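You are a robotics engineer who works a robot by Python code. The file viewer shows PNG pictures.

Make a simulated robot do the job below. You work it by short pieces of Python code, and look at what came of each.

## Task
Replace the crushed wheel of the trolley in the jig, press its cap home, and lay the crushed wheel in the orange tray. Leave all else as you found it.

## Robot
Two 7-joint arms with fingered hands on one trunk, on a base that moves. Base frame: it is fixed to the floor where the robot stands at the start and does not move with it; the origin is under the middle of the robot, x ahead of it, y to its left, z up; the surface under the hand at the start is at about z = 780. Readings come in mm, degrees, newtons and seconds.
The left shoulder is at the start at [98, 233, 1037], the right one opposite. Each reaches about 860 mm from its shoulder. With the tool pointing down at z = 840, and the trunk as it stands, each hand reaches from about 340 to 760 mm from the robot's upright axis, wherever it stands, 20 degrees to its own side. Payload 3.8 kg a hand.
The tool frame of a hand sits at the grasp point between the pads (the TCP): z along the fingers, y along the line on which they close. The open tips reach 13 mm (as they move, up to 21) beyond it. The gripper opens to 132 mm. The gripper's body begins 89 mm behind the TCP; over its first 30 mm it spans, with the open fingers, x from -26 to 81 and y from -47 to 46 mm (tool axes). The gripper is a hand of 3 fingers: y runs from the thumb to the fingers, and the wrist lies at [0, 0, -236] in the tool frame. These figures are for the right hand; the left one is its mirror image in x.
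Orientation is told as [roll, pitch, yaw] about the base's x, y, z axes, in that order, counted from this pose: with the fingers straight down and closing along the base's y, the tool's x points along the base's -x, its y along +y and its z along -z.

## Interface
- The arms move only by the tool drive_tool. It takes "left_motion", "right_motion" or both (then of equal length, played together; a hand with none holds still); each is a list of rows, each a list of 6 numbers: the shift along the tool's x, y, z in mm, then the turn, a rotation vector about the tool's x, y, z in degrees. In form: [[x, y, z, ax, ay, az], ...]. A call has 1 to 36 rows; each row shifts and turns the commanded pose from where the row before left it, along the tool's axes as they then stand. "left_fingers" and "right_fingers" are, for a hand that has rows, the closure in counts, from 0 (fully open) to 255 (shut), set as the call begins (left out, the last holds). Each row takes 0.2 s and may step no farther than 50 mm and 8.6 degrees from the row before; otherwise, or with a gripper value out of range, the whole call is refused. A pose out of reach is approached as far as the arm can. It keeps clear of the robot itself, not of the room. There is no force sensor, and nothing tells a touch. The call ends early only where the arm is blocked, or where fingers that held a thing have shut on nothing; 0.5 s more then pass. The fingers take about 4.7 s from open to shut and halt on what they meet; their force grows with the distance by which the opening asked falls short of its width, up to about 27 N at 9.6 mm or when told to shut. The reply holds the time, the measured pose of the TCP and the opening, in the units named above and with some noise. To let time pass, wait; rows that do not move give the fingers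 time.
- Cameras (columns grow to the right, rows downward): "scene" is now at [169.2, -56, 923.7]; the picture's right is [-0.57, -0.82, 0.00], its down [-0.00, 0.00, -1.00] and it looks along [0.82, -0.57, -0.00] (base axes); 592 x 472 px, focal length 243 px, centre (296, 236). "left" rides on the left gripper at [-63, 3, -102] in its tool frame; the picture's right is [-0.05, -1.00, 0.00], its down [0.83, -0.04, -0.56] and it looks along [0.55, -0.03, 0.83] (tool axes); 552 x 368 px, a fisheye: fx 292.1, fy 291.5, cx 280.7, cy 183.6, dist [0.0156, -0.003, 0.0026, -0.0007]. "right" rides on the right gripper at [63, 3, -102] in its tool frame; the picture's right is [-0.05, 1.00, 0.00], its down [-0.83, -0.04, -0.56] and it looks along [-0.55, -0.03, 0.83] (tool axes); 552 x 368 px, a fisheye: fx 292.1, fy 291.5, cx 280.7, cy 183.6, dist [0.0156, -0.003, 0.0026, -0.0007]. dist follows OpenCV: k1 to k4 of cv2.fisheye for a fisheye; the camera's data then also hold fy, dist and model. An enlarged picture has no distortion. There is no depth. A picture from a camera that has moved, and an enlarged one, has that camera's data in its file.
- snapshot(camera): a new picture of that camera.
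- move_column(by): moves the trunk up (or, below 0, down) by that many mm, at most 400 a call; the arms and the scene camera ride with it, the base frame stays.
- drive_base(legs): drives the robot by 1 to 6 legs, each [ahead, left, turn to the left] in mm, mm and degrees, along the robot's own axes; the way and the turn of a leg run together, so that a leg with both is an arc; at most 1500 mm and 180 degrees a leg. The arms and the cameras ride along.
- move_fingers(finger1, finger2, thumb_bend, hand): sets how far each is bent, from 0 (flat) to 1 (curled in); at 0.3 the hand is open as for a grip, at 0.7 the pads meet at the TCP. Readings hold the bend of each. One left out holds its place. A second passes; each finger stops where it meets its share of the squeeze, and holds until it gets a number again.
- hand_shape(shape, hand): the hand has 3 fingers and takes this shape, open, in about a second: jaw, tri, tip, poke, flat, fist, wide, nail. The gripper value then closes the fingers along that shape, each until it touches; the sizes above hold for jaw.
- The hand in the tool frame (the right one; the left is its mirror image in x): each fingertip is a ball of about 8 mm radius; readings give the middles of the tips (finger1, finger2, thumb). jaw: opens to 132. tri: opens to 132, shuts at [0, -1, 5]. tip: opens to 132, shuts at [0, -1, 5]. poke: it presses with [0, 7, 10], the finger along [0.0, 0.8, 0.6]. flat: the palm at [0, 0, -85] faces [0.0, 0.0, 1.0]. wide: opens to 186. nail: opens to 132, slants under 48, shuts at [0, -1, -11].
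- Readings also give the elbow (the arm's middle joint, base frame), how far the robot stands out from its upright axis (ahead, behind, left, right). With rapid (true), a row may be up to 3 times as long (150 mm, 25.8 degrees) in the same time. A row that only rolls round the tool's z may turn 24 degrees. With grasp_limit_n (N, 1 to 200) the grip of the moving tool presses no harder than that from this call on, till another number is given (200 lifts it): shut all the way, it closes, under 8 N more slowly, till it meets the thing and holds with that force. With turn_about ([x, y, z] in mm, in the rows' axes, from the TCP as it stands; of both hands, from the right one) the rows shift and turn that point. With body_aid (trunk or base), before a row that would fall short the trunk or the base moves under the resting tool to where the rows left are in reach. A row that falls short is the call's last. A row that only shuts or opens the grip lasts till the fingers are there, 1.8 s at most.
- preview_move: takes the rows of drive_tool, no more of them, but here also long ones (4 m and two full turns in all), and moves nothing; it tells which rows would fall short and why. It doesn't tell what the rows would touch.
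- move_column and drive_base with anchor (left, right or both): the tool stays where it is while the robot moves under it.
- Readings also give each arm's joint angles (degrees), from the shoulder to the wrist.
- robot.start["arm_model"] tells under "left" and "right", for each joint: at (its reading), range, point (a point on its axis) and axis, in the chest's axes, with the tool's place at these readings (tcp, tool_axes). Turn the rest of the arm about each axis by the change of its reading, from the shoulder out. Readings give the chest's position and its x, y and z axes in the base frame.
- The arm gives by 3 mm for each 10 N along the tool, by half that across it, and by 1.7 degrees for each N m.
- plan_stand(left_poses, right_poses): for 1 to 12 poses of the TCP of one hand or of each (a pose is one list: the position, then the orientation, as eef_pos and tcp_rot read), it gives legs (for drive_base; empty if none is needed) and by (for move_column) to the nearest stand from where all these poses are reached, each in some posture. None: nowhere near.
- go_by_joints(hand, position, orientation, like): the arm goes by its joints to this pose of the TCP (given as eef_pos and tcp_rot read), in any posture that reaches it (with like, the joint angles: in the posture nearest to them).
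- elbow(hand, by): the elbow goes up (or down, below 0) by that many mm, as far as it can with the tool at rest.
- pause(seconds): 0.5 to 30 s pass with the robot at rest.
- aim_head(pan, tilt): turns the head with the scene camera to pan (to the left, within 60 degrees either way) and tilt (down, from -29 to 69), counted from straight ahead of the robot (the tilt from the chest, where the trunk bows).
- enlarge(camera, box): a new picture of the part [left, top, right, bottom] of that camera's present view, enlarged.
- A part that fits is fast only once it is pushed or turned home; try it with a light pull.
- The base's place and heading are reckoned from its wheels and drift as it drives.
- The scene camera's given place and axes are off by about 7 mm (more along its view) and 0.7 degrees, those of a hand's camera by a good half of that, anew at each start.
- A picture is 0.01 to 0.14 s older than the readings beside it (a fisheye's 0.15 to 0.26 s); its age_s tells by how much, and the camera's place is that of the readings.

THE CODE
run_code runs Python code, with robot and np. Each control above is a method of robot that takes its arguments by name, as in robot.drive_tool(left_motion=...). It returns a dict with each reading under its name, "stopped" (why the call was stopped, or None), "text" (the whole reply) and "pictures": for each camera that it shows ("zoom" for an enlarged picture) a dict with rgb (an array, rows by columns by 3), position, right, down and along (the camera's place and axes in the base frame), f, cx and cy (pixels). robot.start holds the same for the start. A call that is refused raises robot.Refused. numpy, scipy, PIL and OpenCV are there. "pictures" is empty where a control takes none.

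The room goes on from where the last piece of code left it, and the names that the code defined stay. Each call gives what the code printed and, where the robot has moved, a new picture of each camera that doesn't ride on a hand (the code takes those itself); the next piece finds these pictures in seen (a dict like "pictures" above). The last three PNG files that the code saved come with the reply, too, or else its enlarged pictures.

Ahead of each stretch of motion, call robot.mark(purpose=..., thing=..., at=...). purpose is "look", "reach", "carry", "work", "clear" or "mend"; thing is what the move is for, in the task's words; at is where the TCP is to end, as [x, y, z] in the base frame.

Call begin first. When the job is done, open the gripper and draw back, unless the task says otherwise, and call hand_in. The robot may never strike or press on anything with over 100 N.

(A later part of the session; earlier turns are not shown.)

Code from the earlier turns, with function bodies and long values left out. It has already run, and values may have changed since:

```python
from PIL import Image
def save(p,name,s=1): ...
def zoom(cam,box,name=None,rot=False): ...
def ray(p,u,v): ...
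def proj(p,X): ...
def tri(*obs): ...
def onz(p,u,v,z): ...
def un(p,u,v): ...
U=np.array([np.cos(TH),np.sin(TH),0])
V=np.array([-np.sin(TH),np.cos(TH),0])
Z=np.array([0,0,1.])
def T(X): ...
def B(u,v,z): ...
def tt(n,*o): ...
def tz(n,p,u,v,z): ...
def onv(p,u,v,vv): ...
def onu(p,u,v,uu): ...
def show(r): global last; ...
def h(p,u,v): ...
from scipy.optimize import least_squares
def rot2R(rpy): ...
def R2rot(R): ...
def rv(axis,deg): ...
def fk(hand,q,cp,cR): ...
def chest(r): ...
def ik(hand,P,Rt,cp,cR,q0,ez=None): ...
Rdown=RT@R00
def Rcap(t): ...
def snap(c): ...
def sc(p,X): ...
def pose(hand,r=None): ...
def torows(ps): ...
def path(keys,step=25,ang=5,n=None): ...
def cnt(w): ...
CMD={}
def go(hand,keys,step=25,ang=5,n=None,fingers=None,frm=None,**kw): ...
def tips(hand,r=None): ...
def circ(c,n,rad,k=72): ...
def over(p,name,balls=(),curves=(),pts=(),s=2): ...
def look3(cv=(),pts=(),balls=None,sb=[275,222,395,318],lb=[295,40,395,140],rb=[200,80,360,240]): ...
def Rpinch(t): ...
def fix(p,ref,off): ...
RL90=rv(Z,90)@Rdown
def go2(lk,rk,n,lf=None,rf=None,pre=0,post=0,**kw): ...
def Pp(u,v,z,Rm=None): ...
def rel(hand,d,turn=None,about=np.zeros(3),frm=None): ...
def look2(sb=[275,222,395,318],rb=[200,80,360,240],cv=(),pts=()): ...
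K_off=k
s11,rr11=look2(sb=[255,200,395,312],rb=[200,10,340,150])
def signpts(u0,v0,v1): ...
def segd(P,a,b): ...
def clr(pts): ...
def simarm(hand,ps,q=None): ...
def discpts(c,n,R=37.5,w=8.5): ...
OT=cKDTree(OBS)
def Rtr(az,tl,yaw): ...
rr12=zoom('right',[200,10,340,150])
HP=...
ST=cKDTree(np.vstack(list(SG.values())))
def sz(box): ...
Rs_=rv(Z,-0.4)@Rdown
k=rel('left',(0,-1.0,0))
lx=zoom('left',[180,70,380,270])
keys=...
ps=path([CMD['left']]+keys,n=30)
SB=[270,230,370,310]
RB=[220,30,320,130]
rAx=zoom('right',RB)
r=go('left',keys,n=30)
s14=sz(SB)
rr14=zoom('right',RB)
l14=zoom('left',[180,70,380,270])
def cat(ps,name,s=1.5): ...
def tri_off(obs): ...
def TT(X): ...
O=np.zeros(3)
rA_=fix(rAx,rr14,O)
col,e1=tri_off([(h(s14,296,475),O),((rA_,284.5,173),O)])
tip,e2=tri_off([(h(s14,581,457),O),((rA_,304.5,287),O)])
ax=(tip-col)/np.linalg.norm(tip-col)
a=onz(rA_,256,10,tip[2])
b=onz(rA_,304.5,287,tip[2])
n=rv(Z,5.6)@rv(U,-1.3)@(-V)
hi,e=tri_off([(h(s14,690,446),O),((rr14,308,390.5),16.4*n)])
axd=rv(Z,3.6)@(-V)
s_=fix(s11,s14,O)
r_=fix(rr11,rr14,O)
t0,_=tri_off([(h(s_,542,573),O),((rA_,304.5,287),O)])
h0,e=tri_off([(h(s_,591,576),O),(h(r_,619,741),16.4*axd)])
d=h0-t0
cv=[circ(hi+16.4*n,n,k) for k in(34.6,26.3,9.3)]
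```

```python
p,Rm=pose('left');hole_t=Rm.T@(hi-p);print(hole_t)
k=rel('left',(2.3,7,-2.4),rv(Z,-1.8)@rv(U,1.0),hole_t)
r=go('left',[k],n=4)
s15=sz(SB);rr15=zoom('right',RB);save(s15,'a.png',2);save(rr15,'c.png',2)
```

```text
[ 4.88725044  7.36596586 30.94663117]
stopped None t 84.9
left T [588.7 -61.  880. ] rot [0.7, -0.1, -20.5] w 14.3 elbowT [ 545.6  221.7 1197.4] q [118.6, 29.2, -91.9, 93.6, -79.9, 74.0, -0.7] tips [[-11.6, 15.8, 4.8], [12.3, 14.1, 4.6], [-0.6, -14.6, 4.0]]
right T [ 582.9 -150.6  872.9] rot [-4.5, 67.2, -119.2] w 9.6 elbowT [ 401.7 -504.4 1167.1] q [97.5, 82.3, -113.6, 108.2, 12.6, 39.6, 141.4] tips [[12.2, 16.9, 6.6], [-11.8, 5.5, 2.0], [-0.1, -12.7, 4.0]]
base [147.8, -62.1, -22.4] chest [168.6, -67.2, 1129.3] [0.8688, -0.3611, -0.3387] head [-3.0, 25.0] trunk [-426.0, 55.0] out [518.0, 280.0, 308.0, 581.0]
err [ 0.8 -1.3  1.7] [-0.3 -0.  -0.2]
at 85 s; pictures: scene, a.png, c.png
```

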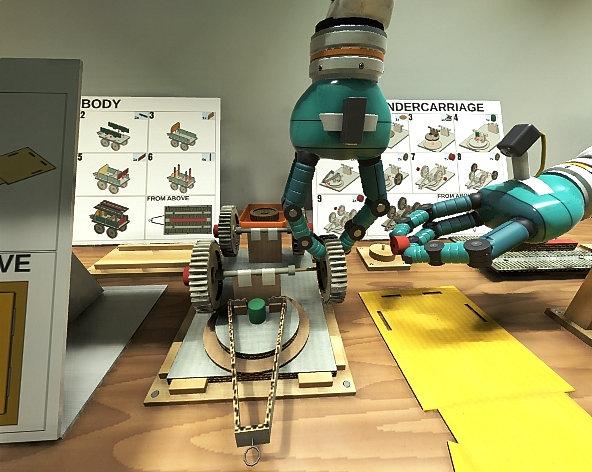

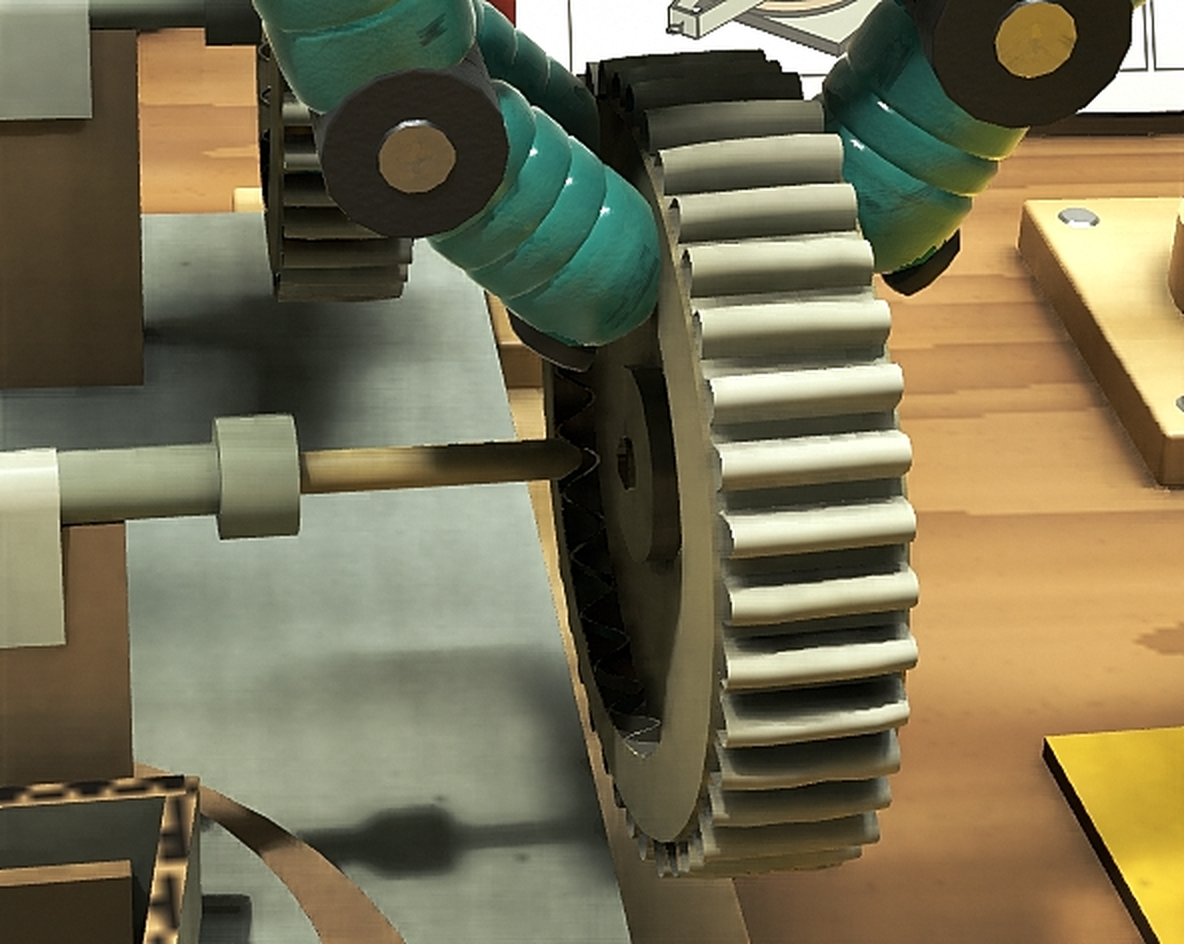

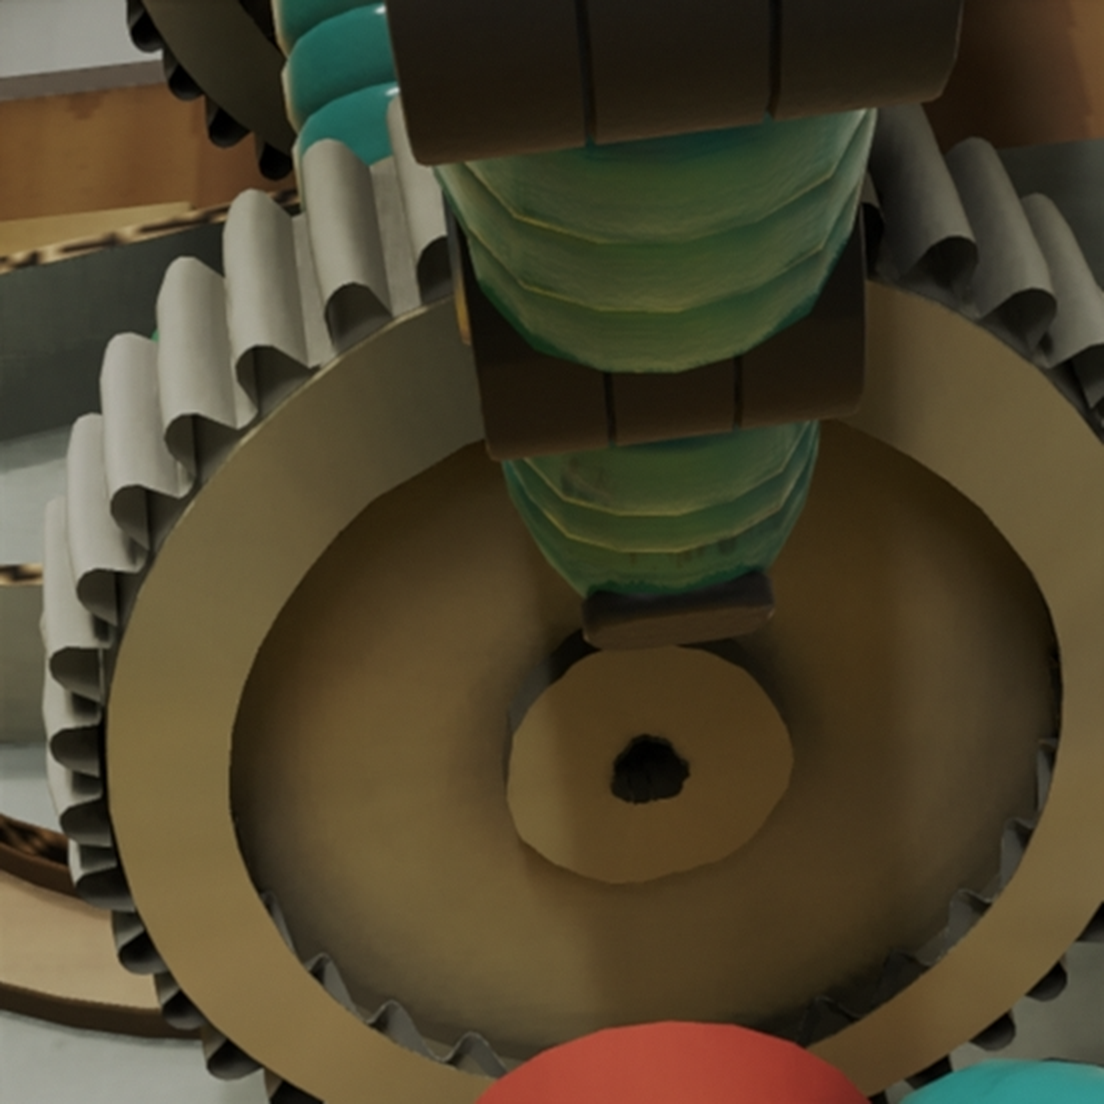

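```python
axd=rv(Z,2.8)@(-V)
s_=fix(s15,s14,O);r_=fix(rr15,rr14,O)
hi,e=tri_off([(h(s_,626,464),O),(h(r_,650,767),16.4*axd)]);d=hi-tip;print('gap',d@axd,'lateral',TT(d-axd*(d@axd)),e)
```

```text
gap 4.118983868143792 lateral [ 0.22  0.01 -0.81] [0.45, 0.45]
at 85 s; pictures: none, as the robot has not moved
```

```python
robot.mark(purpose='work',thing='spare wheel (slide it onto the axle)',at=rel('left',(-1.5,30,0.6))[0].tolist())
r=go('left',[rel('left',(-0.4,3,0.7)),rel('left',(-0.6,8.5,0.7))],n=5)
s16=sz(SB);rr16=zoom('right',RB);save(s16,'a.png',2);save(rr16,'c.png',2)
```

```text
stopped None t 86.1
left T [588.  -52.6 880.1] rot [0.7, -0.1, -20.5] w 14.3 elbowT [ 546.5  228.9 1196.6] q [118.4, 30.8, -91.9, 95.3, -80.2, 73.9, -0.6] tips [[-11.6, 15.8, 4.8], [12.3, 14.1, 4.6], [-0.6, -14.6, 4.0]]
right T [ 582.9 -150.6  873. ] rot [-4.5, 67.2, -119.2] w 9.6 elbowT [ 401.7 -504.4 1167.1] q [97.5, 82.3, -113.6, 108.2, 12.6, 39.7, 141.4] tips [[12.2, 16.9, 6.6], [-11.8, 5.5, 2.0], [-0.1, -12.7, 4.0]]
base [147.8, -62.0, -22.4] chest [168.6, -67.1, 1129.3] [0.8688, -0.3611, -0.3387] head [-3.0, 25.0] trunk [-426.0, 55.0] out [518.0, 280.0, 312.0, 581.0]
err [ 0.7 -1.4  1.1] [-0.3 -0.  -0.2]
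at 86 s; pictures: scene, a.png, c.png
```

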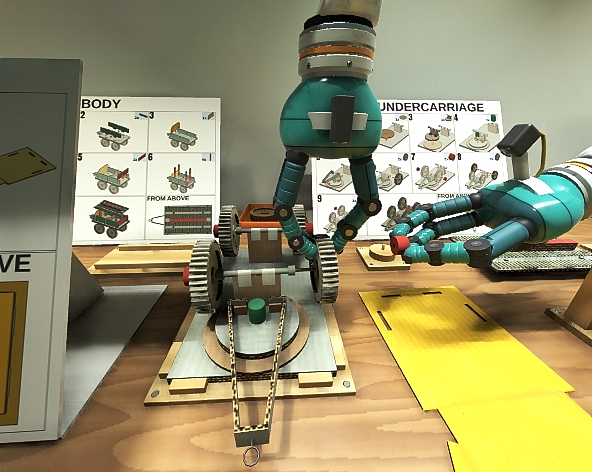

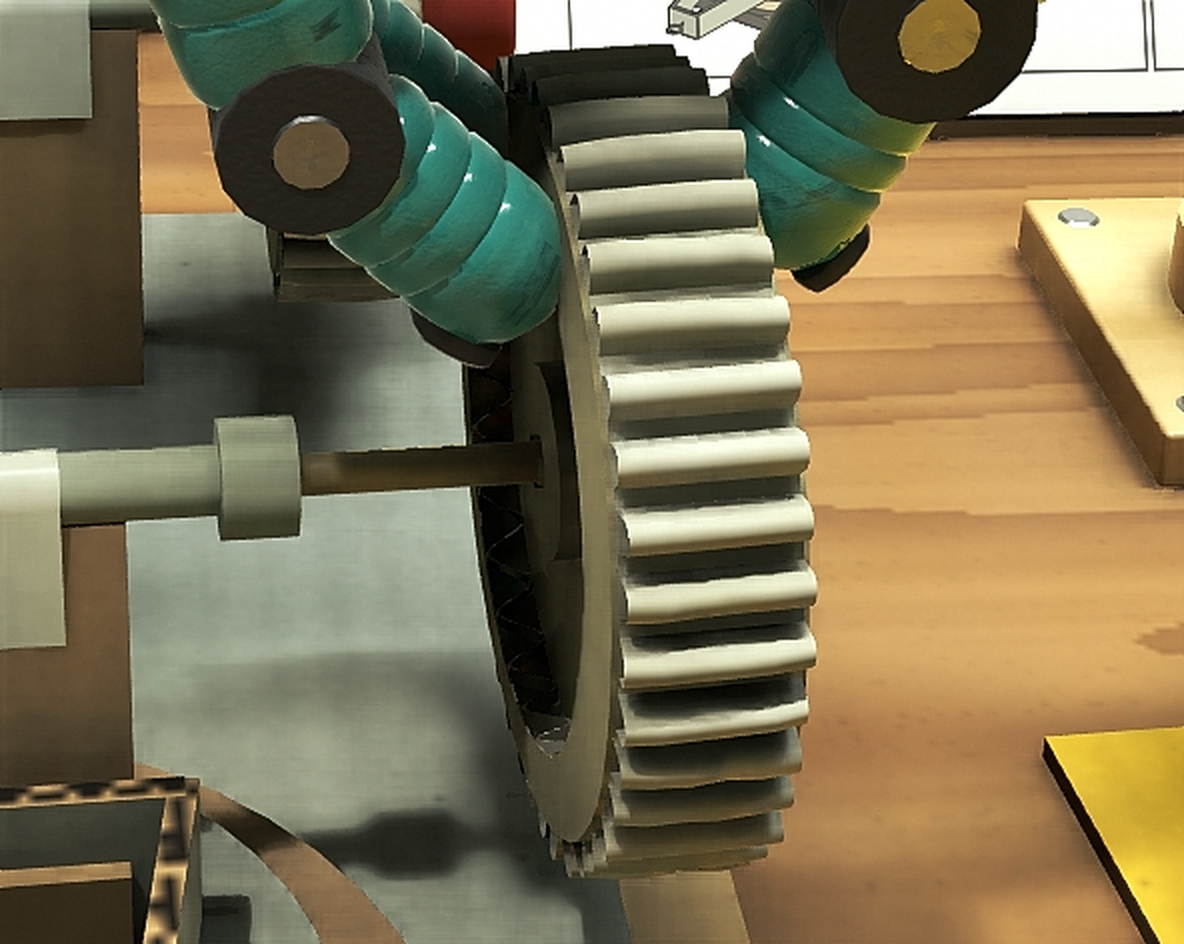

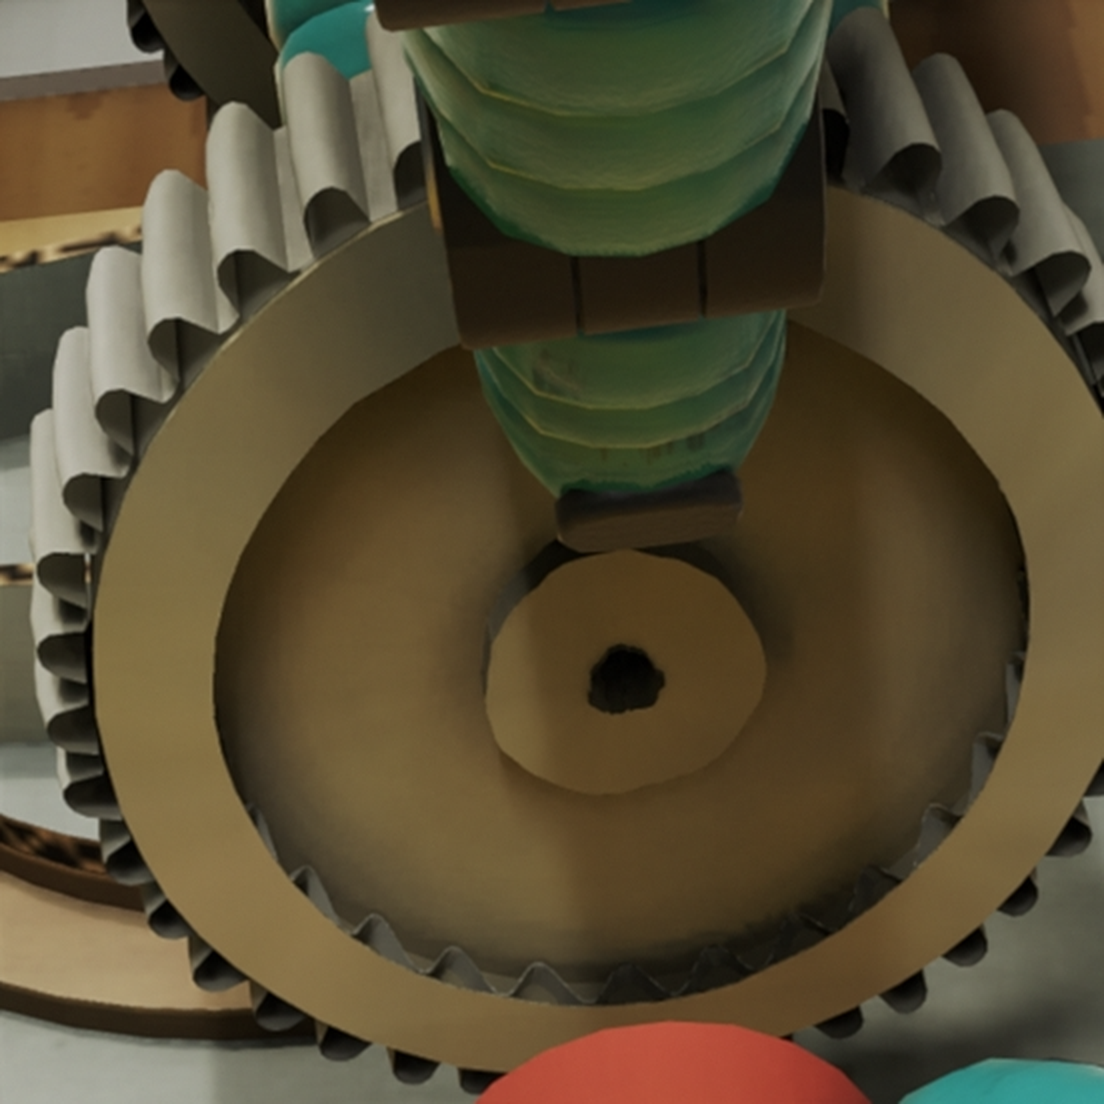

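```python
r=go('left',[rel('left',(-1.2,20.7,-0.1))],n=8)
s17=sz(SB);rr17=zoom('right',RB);save(s17,'a.png',2);save(rr17,'c.png',2)
```

```text
stopped None t 88.0
left T [585.6 -31.2 880.6] rot [0.7, -0.1, -20.5] w 14.3 elbowT [ 547.6  253.  1201.3] q [117.9, 34.4, -92.3, 99.1, -80.9, 73.5, -0.5] tips [[-11.6, 15.8, 4.8], [12.3, 14.1, 4.6], [-0.6, -14.6, 4.0]]
right T [ 582.8 -150.5  873. ] rot [-4.5, 67.2, -119.2] w 9.6 elbowT [ 401.7 -504.4 1167.1] q [97.5, 82.3, -113.6, 108.2, 12.6, 39.7, 141.4] tips [[12.2, 16.9, 6.6], [-11.8, 5.5, 2.0], [-0.1, -12.7, 4.0]]
base [147.8, -62.0, -22.4] chest [168.5, -67.1, 1129.3] [0.8688, -0.3611, -0.3387] head [-3.0, 25.0] trunk [-426.0, 55.0] out [516.0, 280.0, 320.0, 581.0]
err [-0.5 -0.7  1.7] [-0.3 -0.  -0.2]
at 88 s; pictures: scene, a.png, c.png
```

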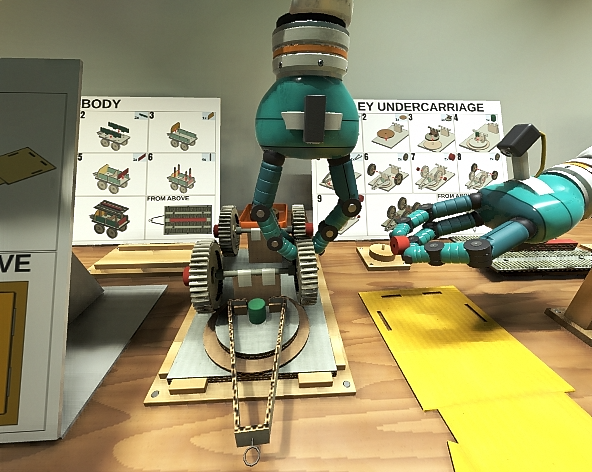

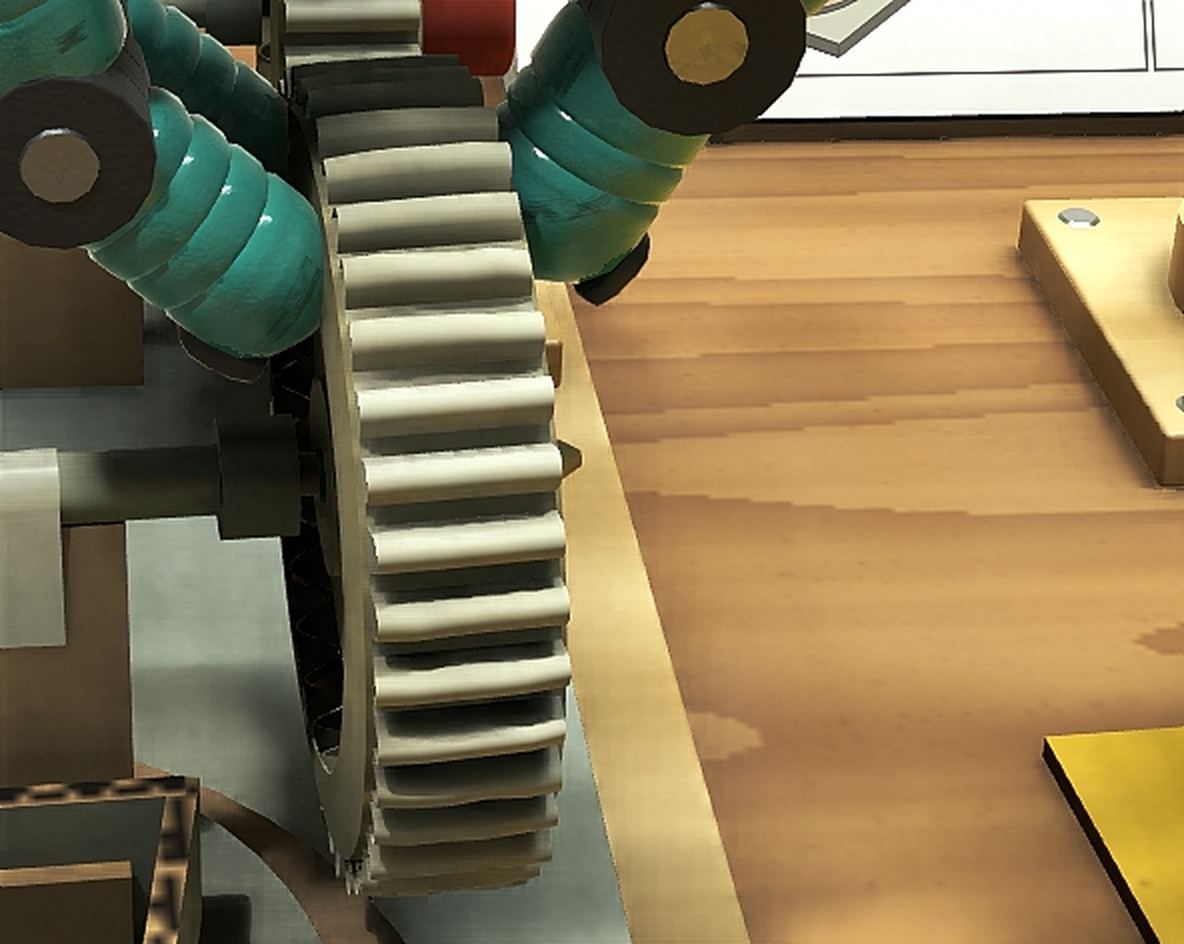

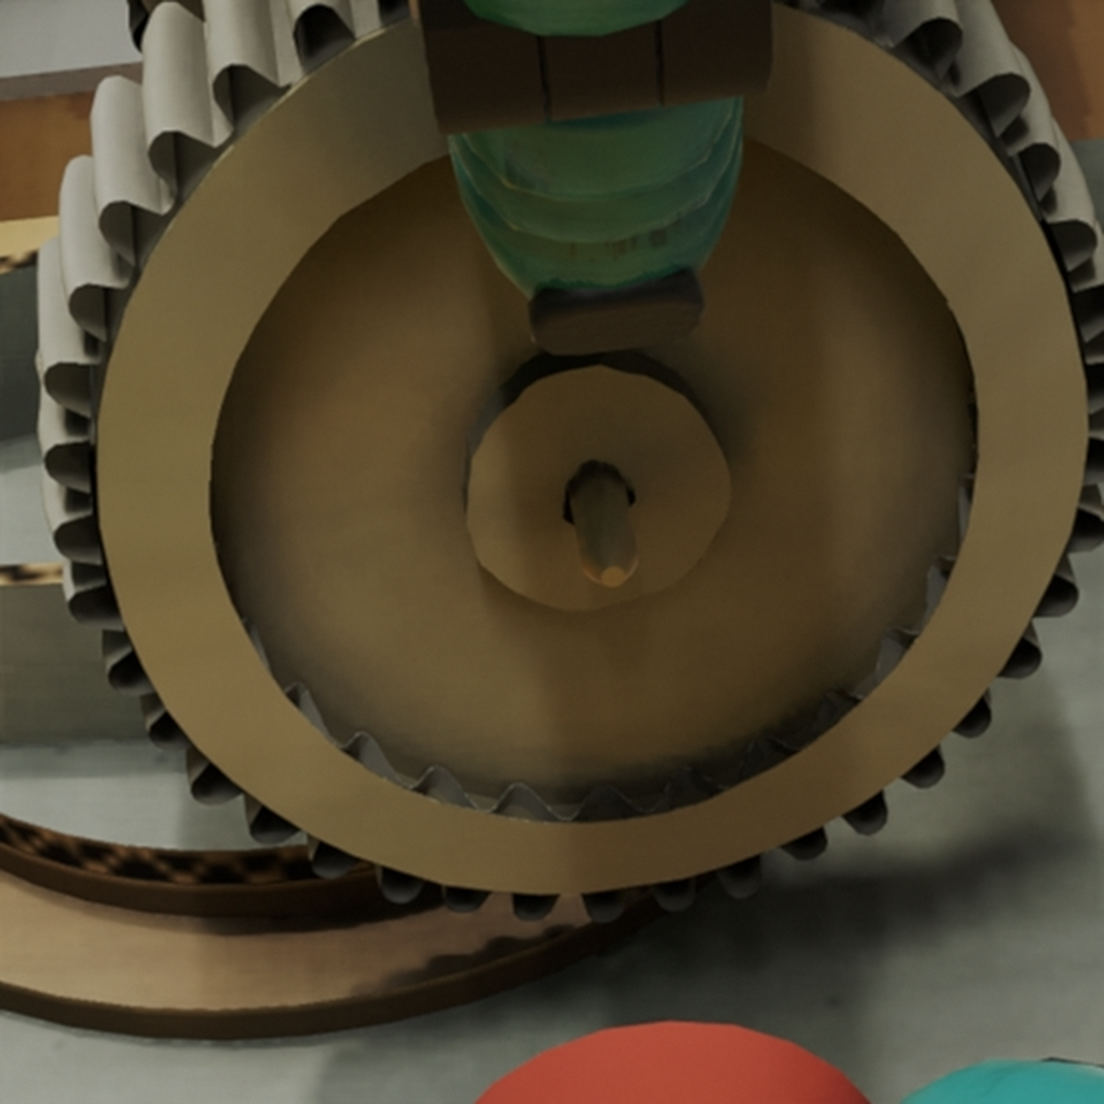

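```python
r=go('left',[rel('left',(0,0.8,0))],n=2)
robot.mark(purpose='carry',thing='cap to the axle (left hand goes to steady the bogie)',at=K_off[0].tolist())
lk=[(B(585.5,-30,906),rv(Z,3)@Rdown),(B(584,-5,914),rv(Z,42)@Rdown),(B(582.8,18,893),rv(Z,84)@Rdown),(B(582.8,18,844.5),RL90)]
r=go2(lk,[rel('right',(0,-2,0),frm=K_off)],n=24,lf=cnt(34),pre=3)
s18,l18,rr18=look3(balls=[],lb=[150,30,420,300])
```

```text
stopped None t 88.4
left T [585.6 -31.1 880.5] rot [0.7, -0.1, -20.5] w 14.4 elbowT [ 547.6  253.  1201.3] q [117.9, 34.4, -92.3, 99.1, -80.8, 73.5, -0.5] tips [[-11.0, 14.9, 5.2], [12.3, 14.1, 4.6], [-0.6, -14.6, 4.0]]
right T [ 582.9 -150.6  873. ] rot [-4.5, 67.2, -119.2] w 9.6 elbowT [ 401.7 -504.4 1167.1] q [97.5, 82.3, -113.6, 108.2, 12.6, 39.7, 141.4] tips [[12.2, 16.9, 6.6], [-11.8, 5.5, 2.0], [-0.1, -12.7, 4.0]]
base [147.8, -62.1, -22.4] chest [168.5, -67.2, 1129.3] [0.8688, -0.3611, -0.3387] head [-3.0, 25.0] trunk [-426.0, 55.0] out [517.0, 280.0, 320.0, 581.0]
err [-0.6 -1.4  1.6] [-0.3 -0.  -0.2]
stopped None t 95.1
left T [584.3  18.  846.3] rot [0.1, 0.3, 67.9] w 34.4 elbowT [ 540.7  287.8 1209.3] q [119.3, 41.0, -102.0, 106.3, -81.9, 63.4, 86.9] tips [[-12.2, 24.5, 4.8], [11.5, 25.3, 4.6], [0.0, -26.1, 3.4]]
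right T [581.8 -78.5 844.7] rot [-5.7, 71.2, -120.7] w 10.2 elbowT [ 438.9 -478.  1119.1] q [88.5, 72.0, -105.3, 107.7, 20.6, 31.8, 133.1] tips [[11.6, 16.9, 4.8], [-11.8, 5.5, 2.0], [-0.1, -12.7, 4.0]]
base [147.8, -62.1, -22.4] chest [167.7, -67.6, 1129.4] [0.8686, -0.361, -0.3395] head [-3.0, 25.0] trunk [-426.0, 55.0] out [492.0, 280.0, 355.0, 557.0]
left err [ 1.5 -0.   1.8]
right err [-0.8 -1.8 -0.7]
at 95 s; pictures: scene, a.png, b.png, c.png
```

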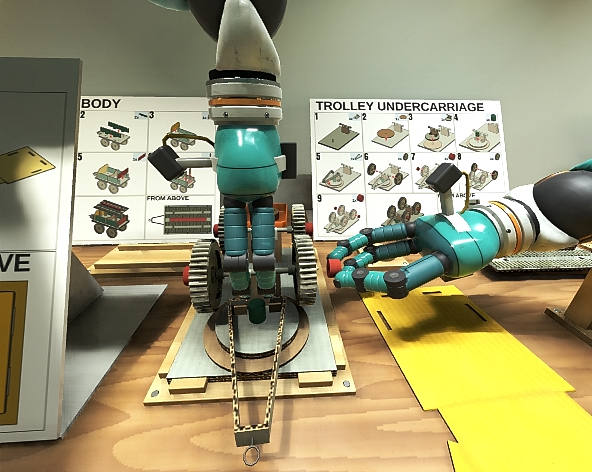

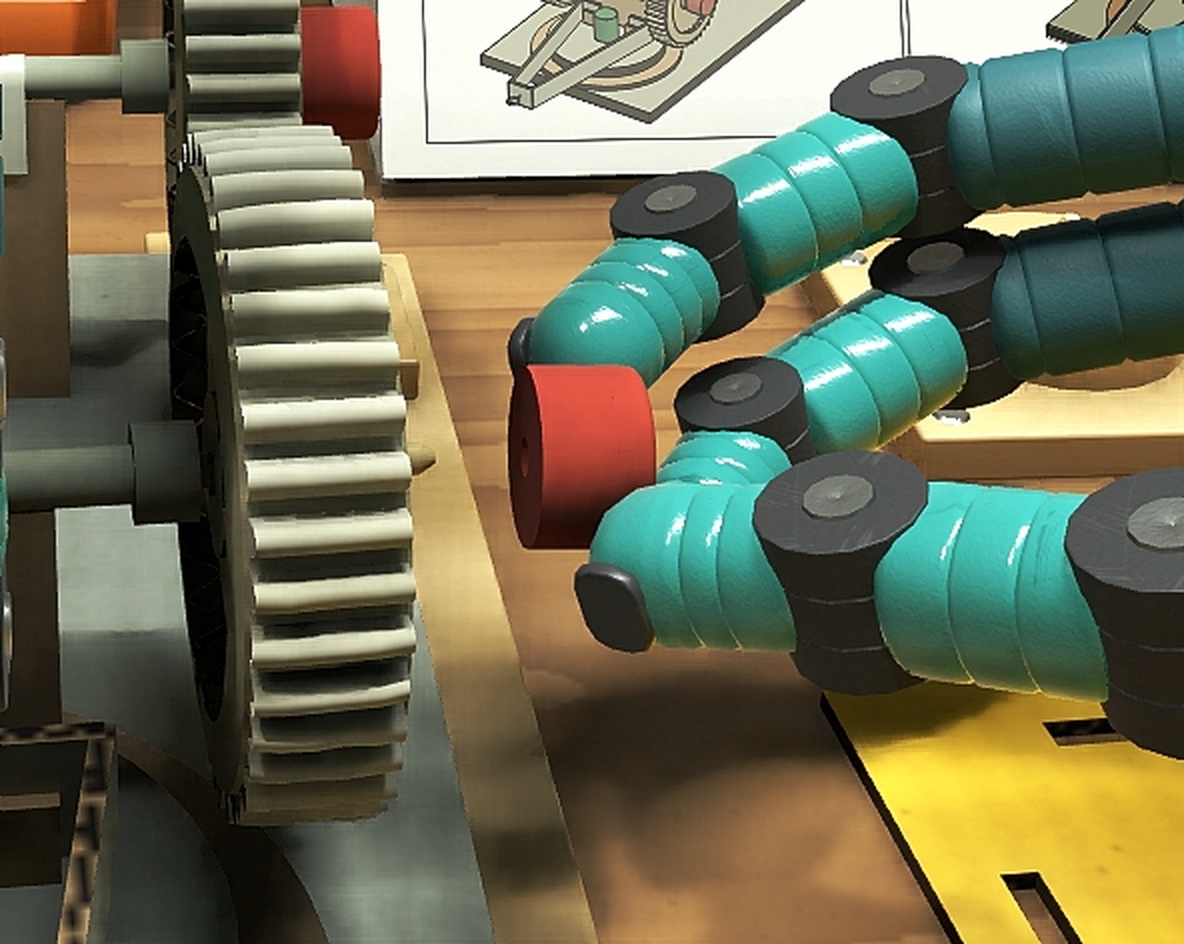

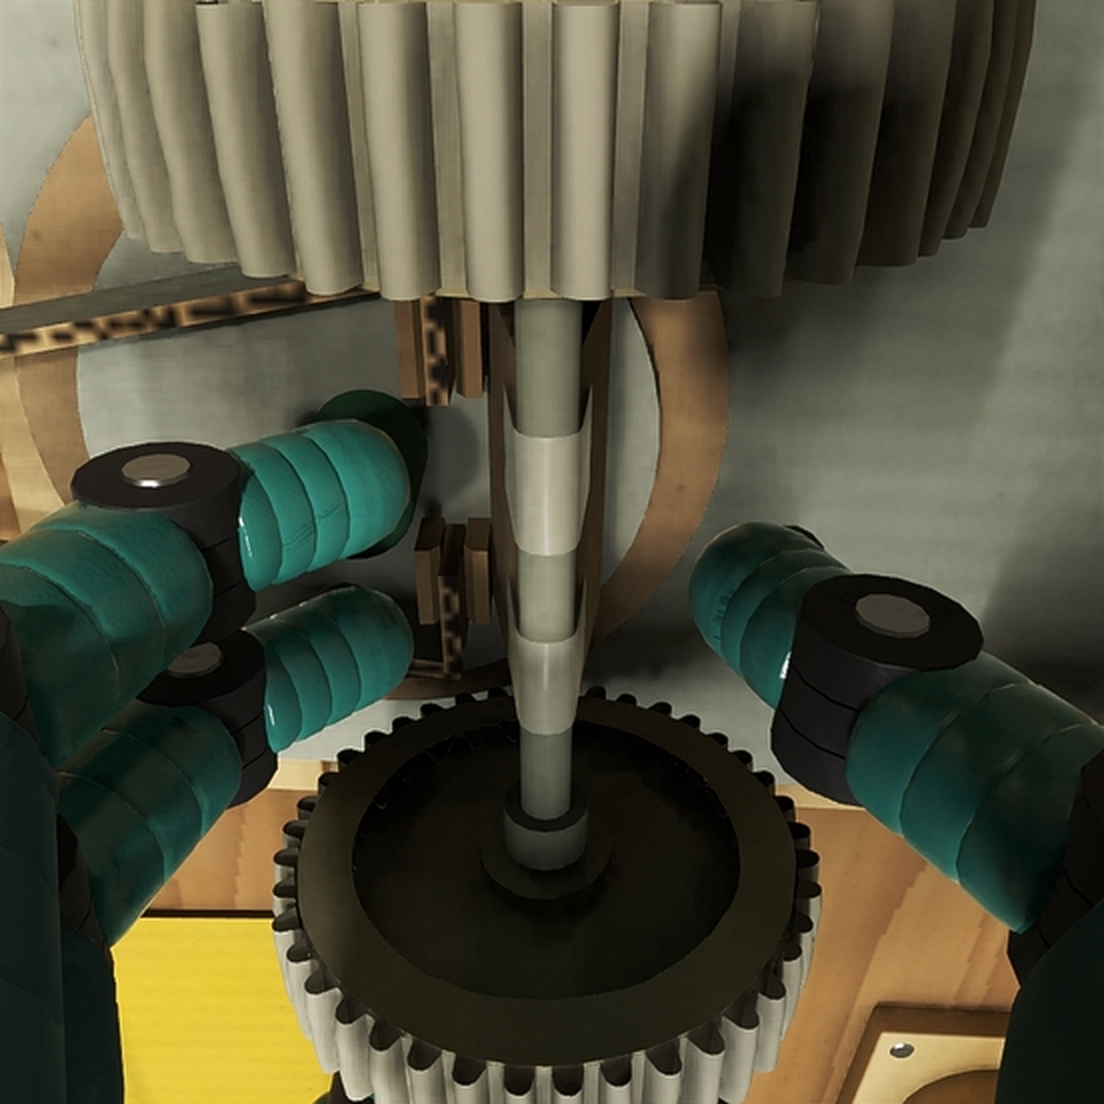

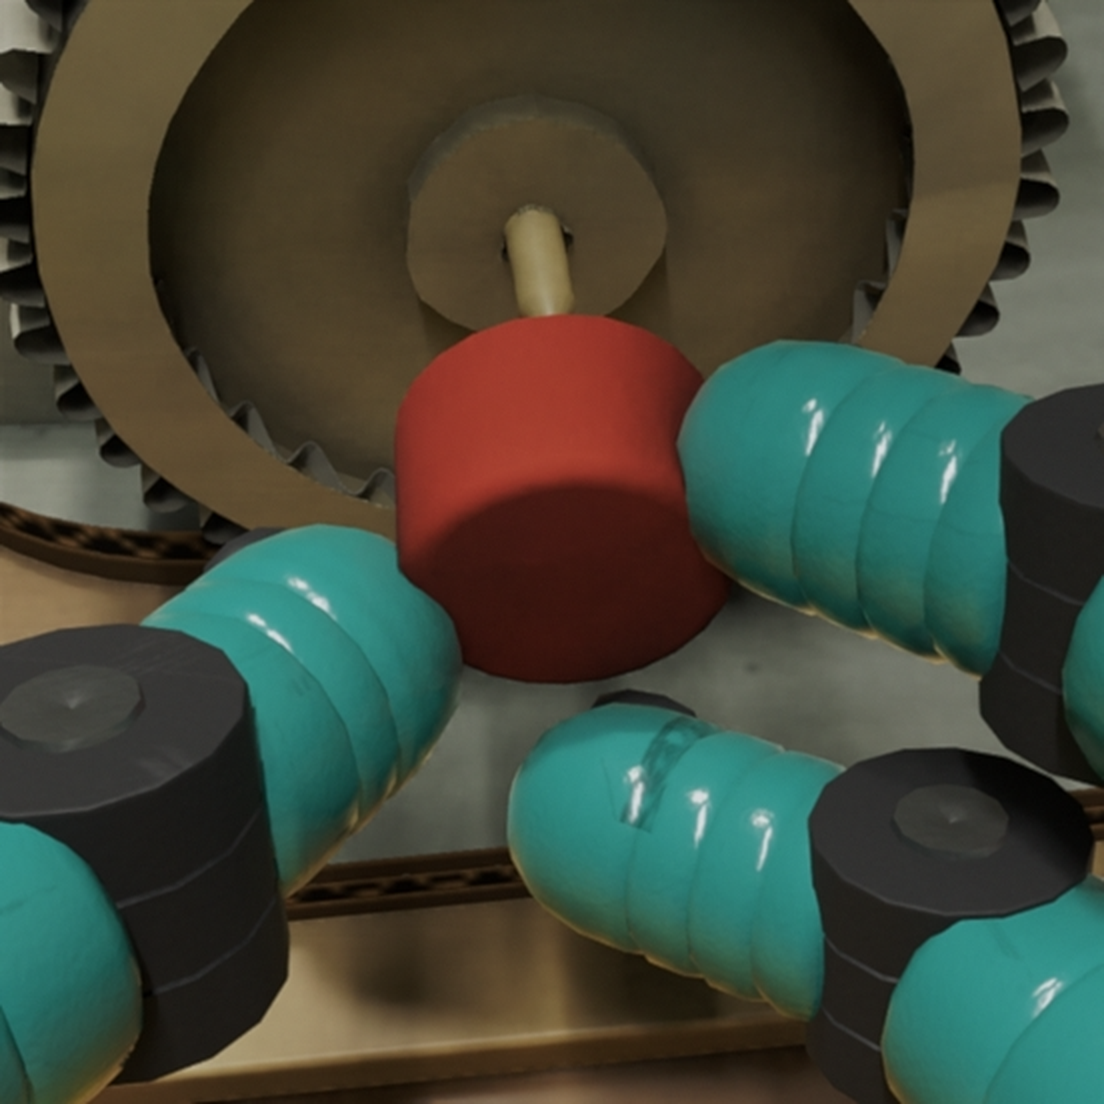

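```python
robot.mark(purpose='work',thing='trolley (hold its front bogie steady)',at=B(582.8,18,843).tolist())
k=rel('left',(-0.4,0,-1.5))
r=robot.drive_tool(left_motion=torows([CMD['left'],k])+[[0]*6]*7+[[0,0,1,0,0,0]],left_fingers=255,grasp_limit_n=22);show(r);CMD['left']=rel('left',(0,0,-1),frm=k)
RB2=[200,80,360,240]
s19=sz(SB);rr19=zoom('right',RB2);save(s19,'a.png',2);save(rr19,'c.png',2)
```

```text
stopped None t 97.3
left T [584.   17.7 844.1] rot [0.2, 0.3, 67.9] w 4.5 elbowT [ 542.   282.3 1213.1] q [120.0, 40.6, -103.1, 106.1, -81.3, 62.4, 86.7] tips [[-11.7, 9.1, 6.1], [13.3, 8.9, 5.3], [-0.4, -9.2, 2.7]]
right T [581.6 -78.7 844.3] rot [-5.8, 71.2, -120.8] w 10.2 elbowT [ 438.2 -481.2 1120.6] q [88.5, 72.1, -105.3, 107.8, 20.6, 31.8, 133.2] tips [[11.6, 16.9, 4.8], [-11.8, 5.5, 2.0], [-0.1, -12.7, 4.0]]
base [147.8, -62.1, -22.4] chest [167.7, -67.7, 1129.2] [0.8684, -0.3609, -0.3401] head [-3.0, 25.0] trunk [-426.0, 55.0] out [482.0, 280.0, 352.0, 557.0]
at 97 s; pictures: scene, a.png, c.png
```

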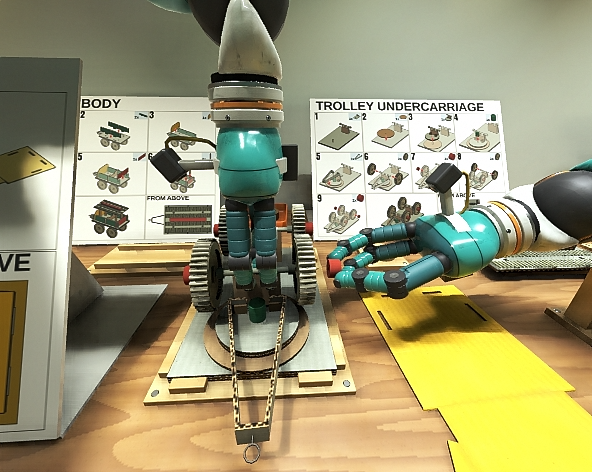

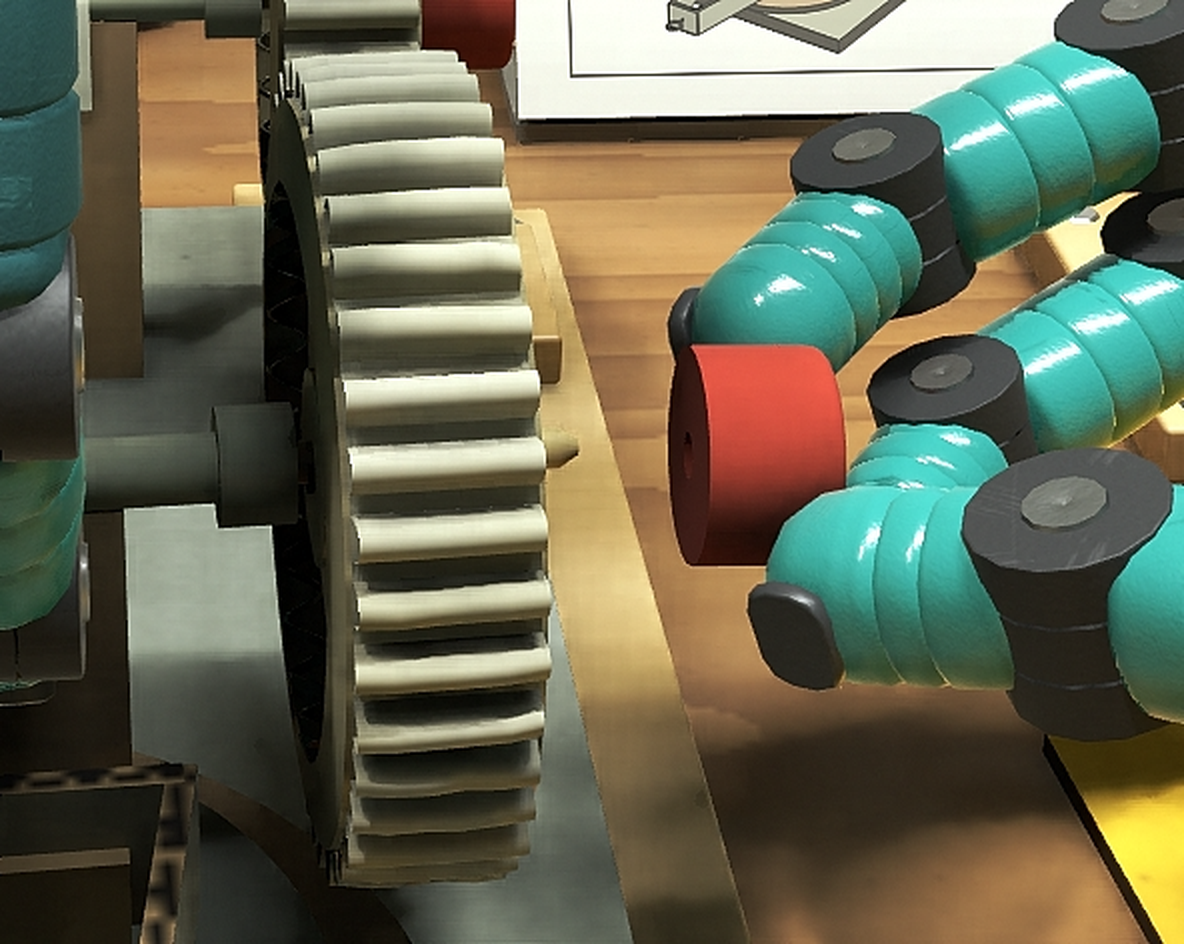

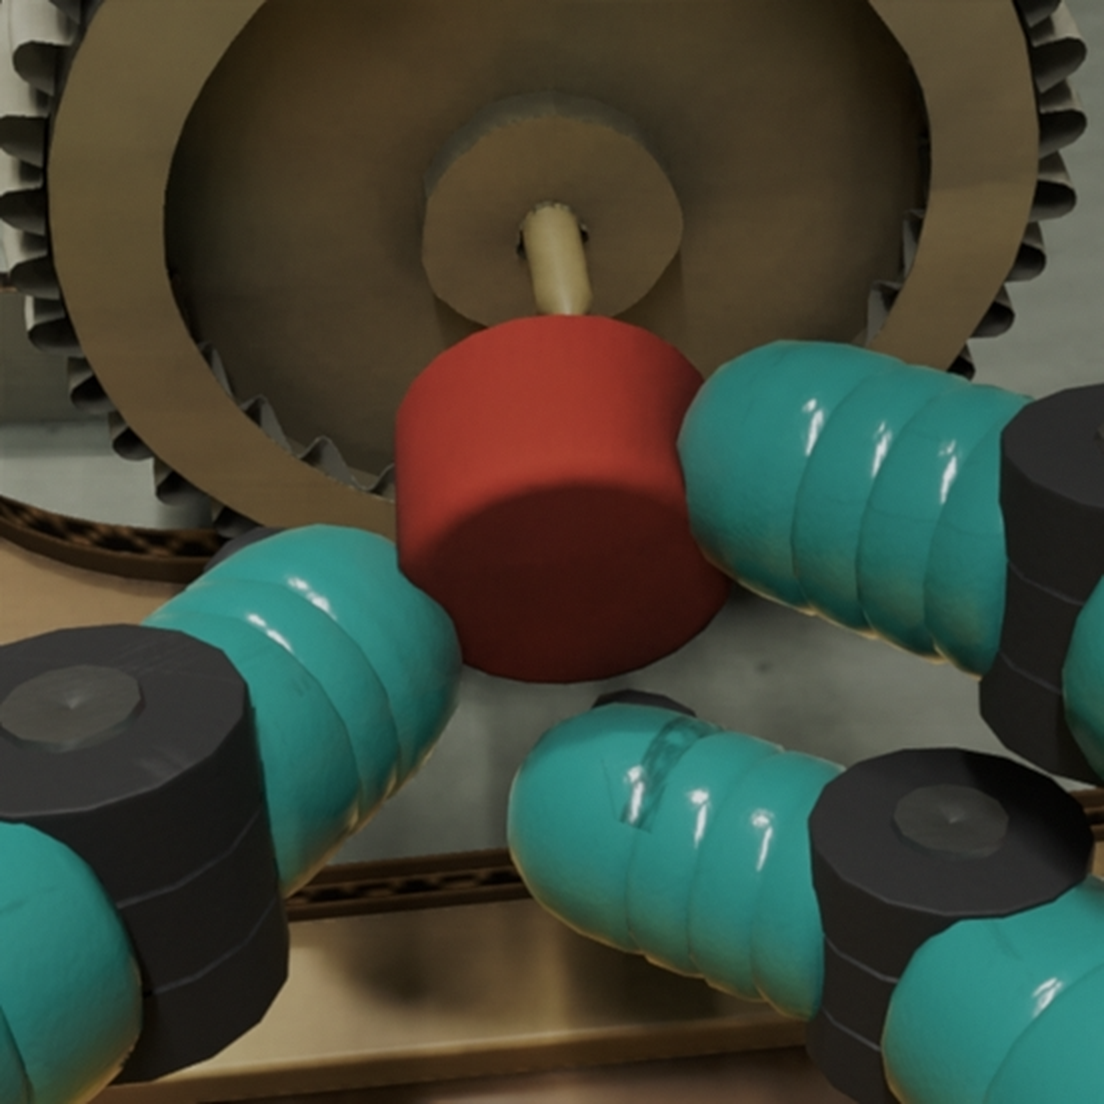

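```python
def curve_d(p,C,uv):
    q=(proj(p,C)+.5)*2-.5;a=q[:-1];b=q[1:];d=b-a;uv=np.array(uv,float)
    t=np.clip(((uv-a)*d).sum(1)/((d*d).sum(1)+1e-9),0,1);return np.linalg.norm(a+t[:,None]*d-uv,axis=1).min()
RM=[(560,315),(470,336),(420,378),(397,430),(650,332),(700,372)];RE=[(560,683),(470,662),(660,660),(720,603)]
def fitcap(s,rr,hole,endc,ell):
    def f(x):
        c=B(*x[:3]);n=rv(Z,x[3])@rv(U,x[4])@(-V);R_,L_=x[5],x[6]
        M=circ(c,n,R_,120);E=circ(c+(L_-0.5)*n,n,R_-0.35,120)
        res=list((proj(s,c)[0]+.5)*2-.5-hole)+list((proj(s,c+L_*n)[0]+.5)*2-.5-endc)
        res+=[curve_d(s,M,uv) for uv in ell]+[curve_d(rr,M,uv)/1.5 for uv in RM]+[curve_d(rr,E,uv)/1.5 for uv in RE]
        return res
    so_=least_squares(f,[586,-60,848,3,0,10,12]);print('cap fit',so_.x.round(2),np.abs(so_.fun).max().round(1));return so_.x
x=fitcap(s19,rr19,(688,455),(826,456),[(693,345),(669,440),(710,460),(692,565)])
axd=rv(Z,2.8)@(-V)
tip,e=tri_off([(h(s19,579,449),O),(h(rr19,552,232),-10.2*axd)]);col,e2=tri_off([(h(s19,294,464),O),(h(rr19,552,232),16.8*axd)]);print(TT(tip),e,TT(col),e2)
d=B(*x[:3])-tip;print('gap',d@axd,'lateral',TT(d-axd*(d@axd)))
a=onz(*h(s19,90,474),tip[2]);b=onz(*h(s19,579,449),tip[2]);print('yaw by scene',TT((b-a)/np.linalg.norm(b-a)*57.3))
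c=B(*x[:3]);n=rv(Z,x[3])@rv(U,x[4])@(-V)
cv=[circ(c,n,x[5]),circ(c+x[6]*n,n,x[5]),np.array([tip+axd*t for t in np.arange(-30,25,1.)])];over(s19,'a.png',curves=cv,pts=[tip,c]);over(rr19,'c.png',curves=cv,pts=[tip,c])
```

```text
cap fit [ 5.8435e+02 -6.0010e+01  8.4695e+02 -7.8000e-01  1.1000e-01  1.0810e+01
  1.3160e+01] 6.1
[585.8  -49.55 847.82] [0.02, 0.02] [584.51 -22.72 848.  ] [0.05, 0.05]
gap 10.378763047867631 lateral [-1.95 -0.1  -0.86]
yaw by scene [  1.82 -57.27   0.  ]
at 97 s; pictures: a.png, c.png
```

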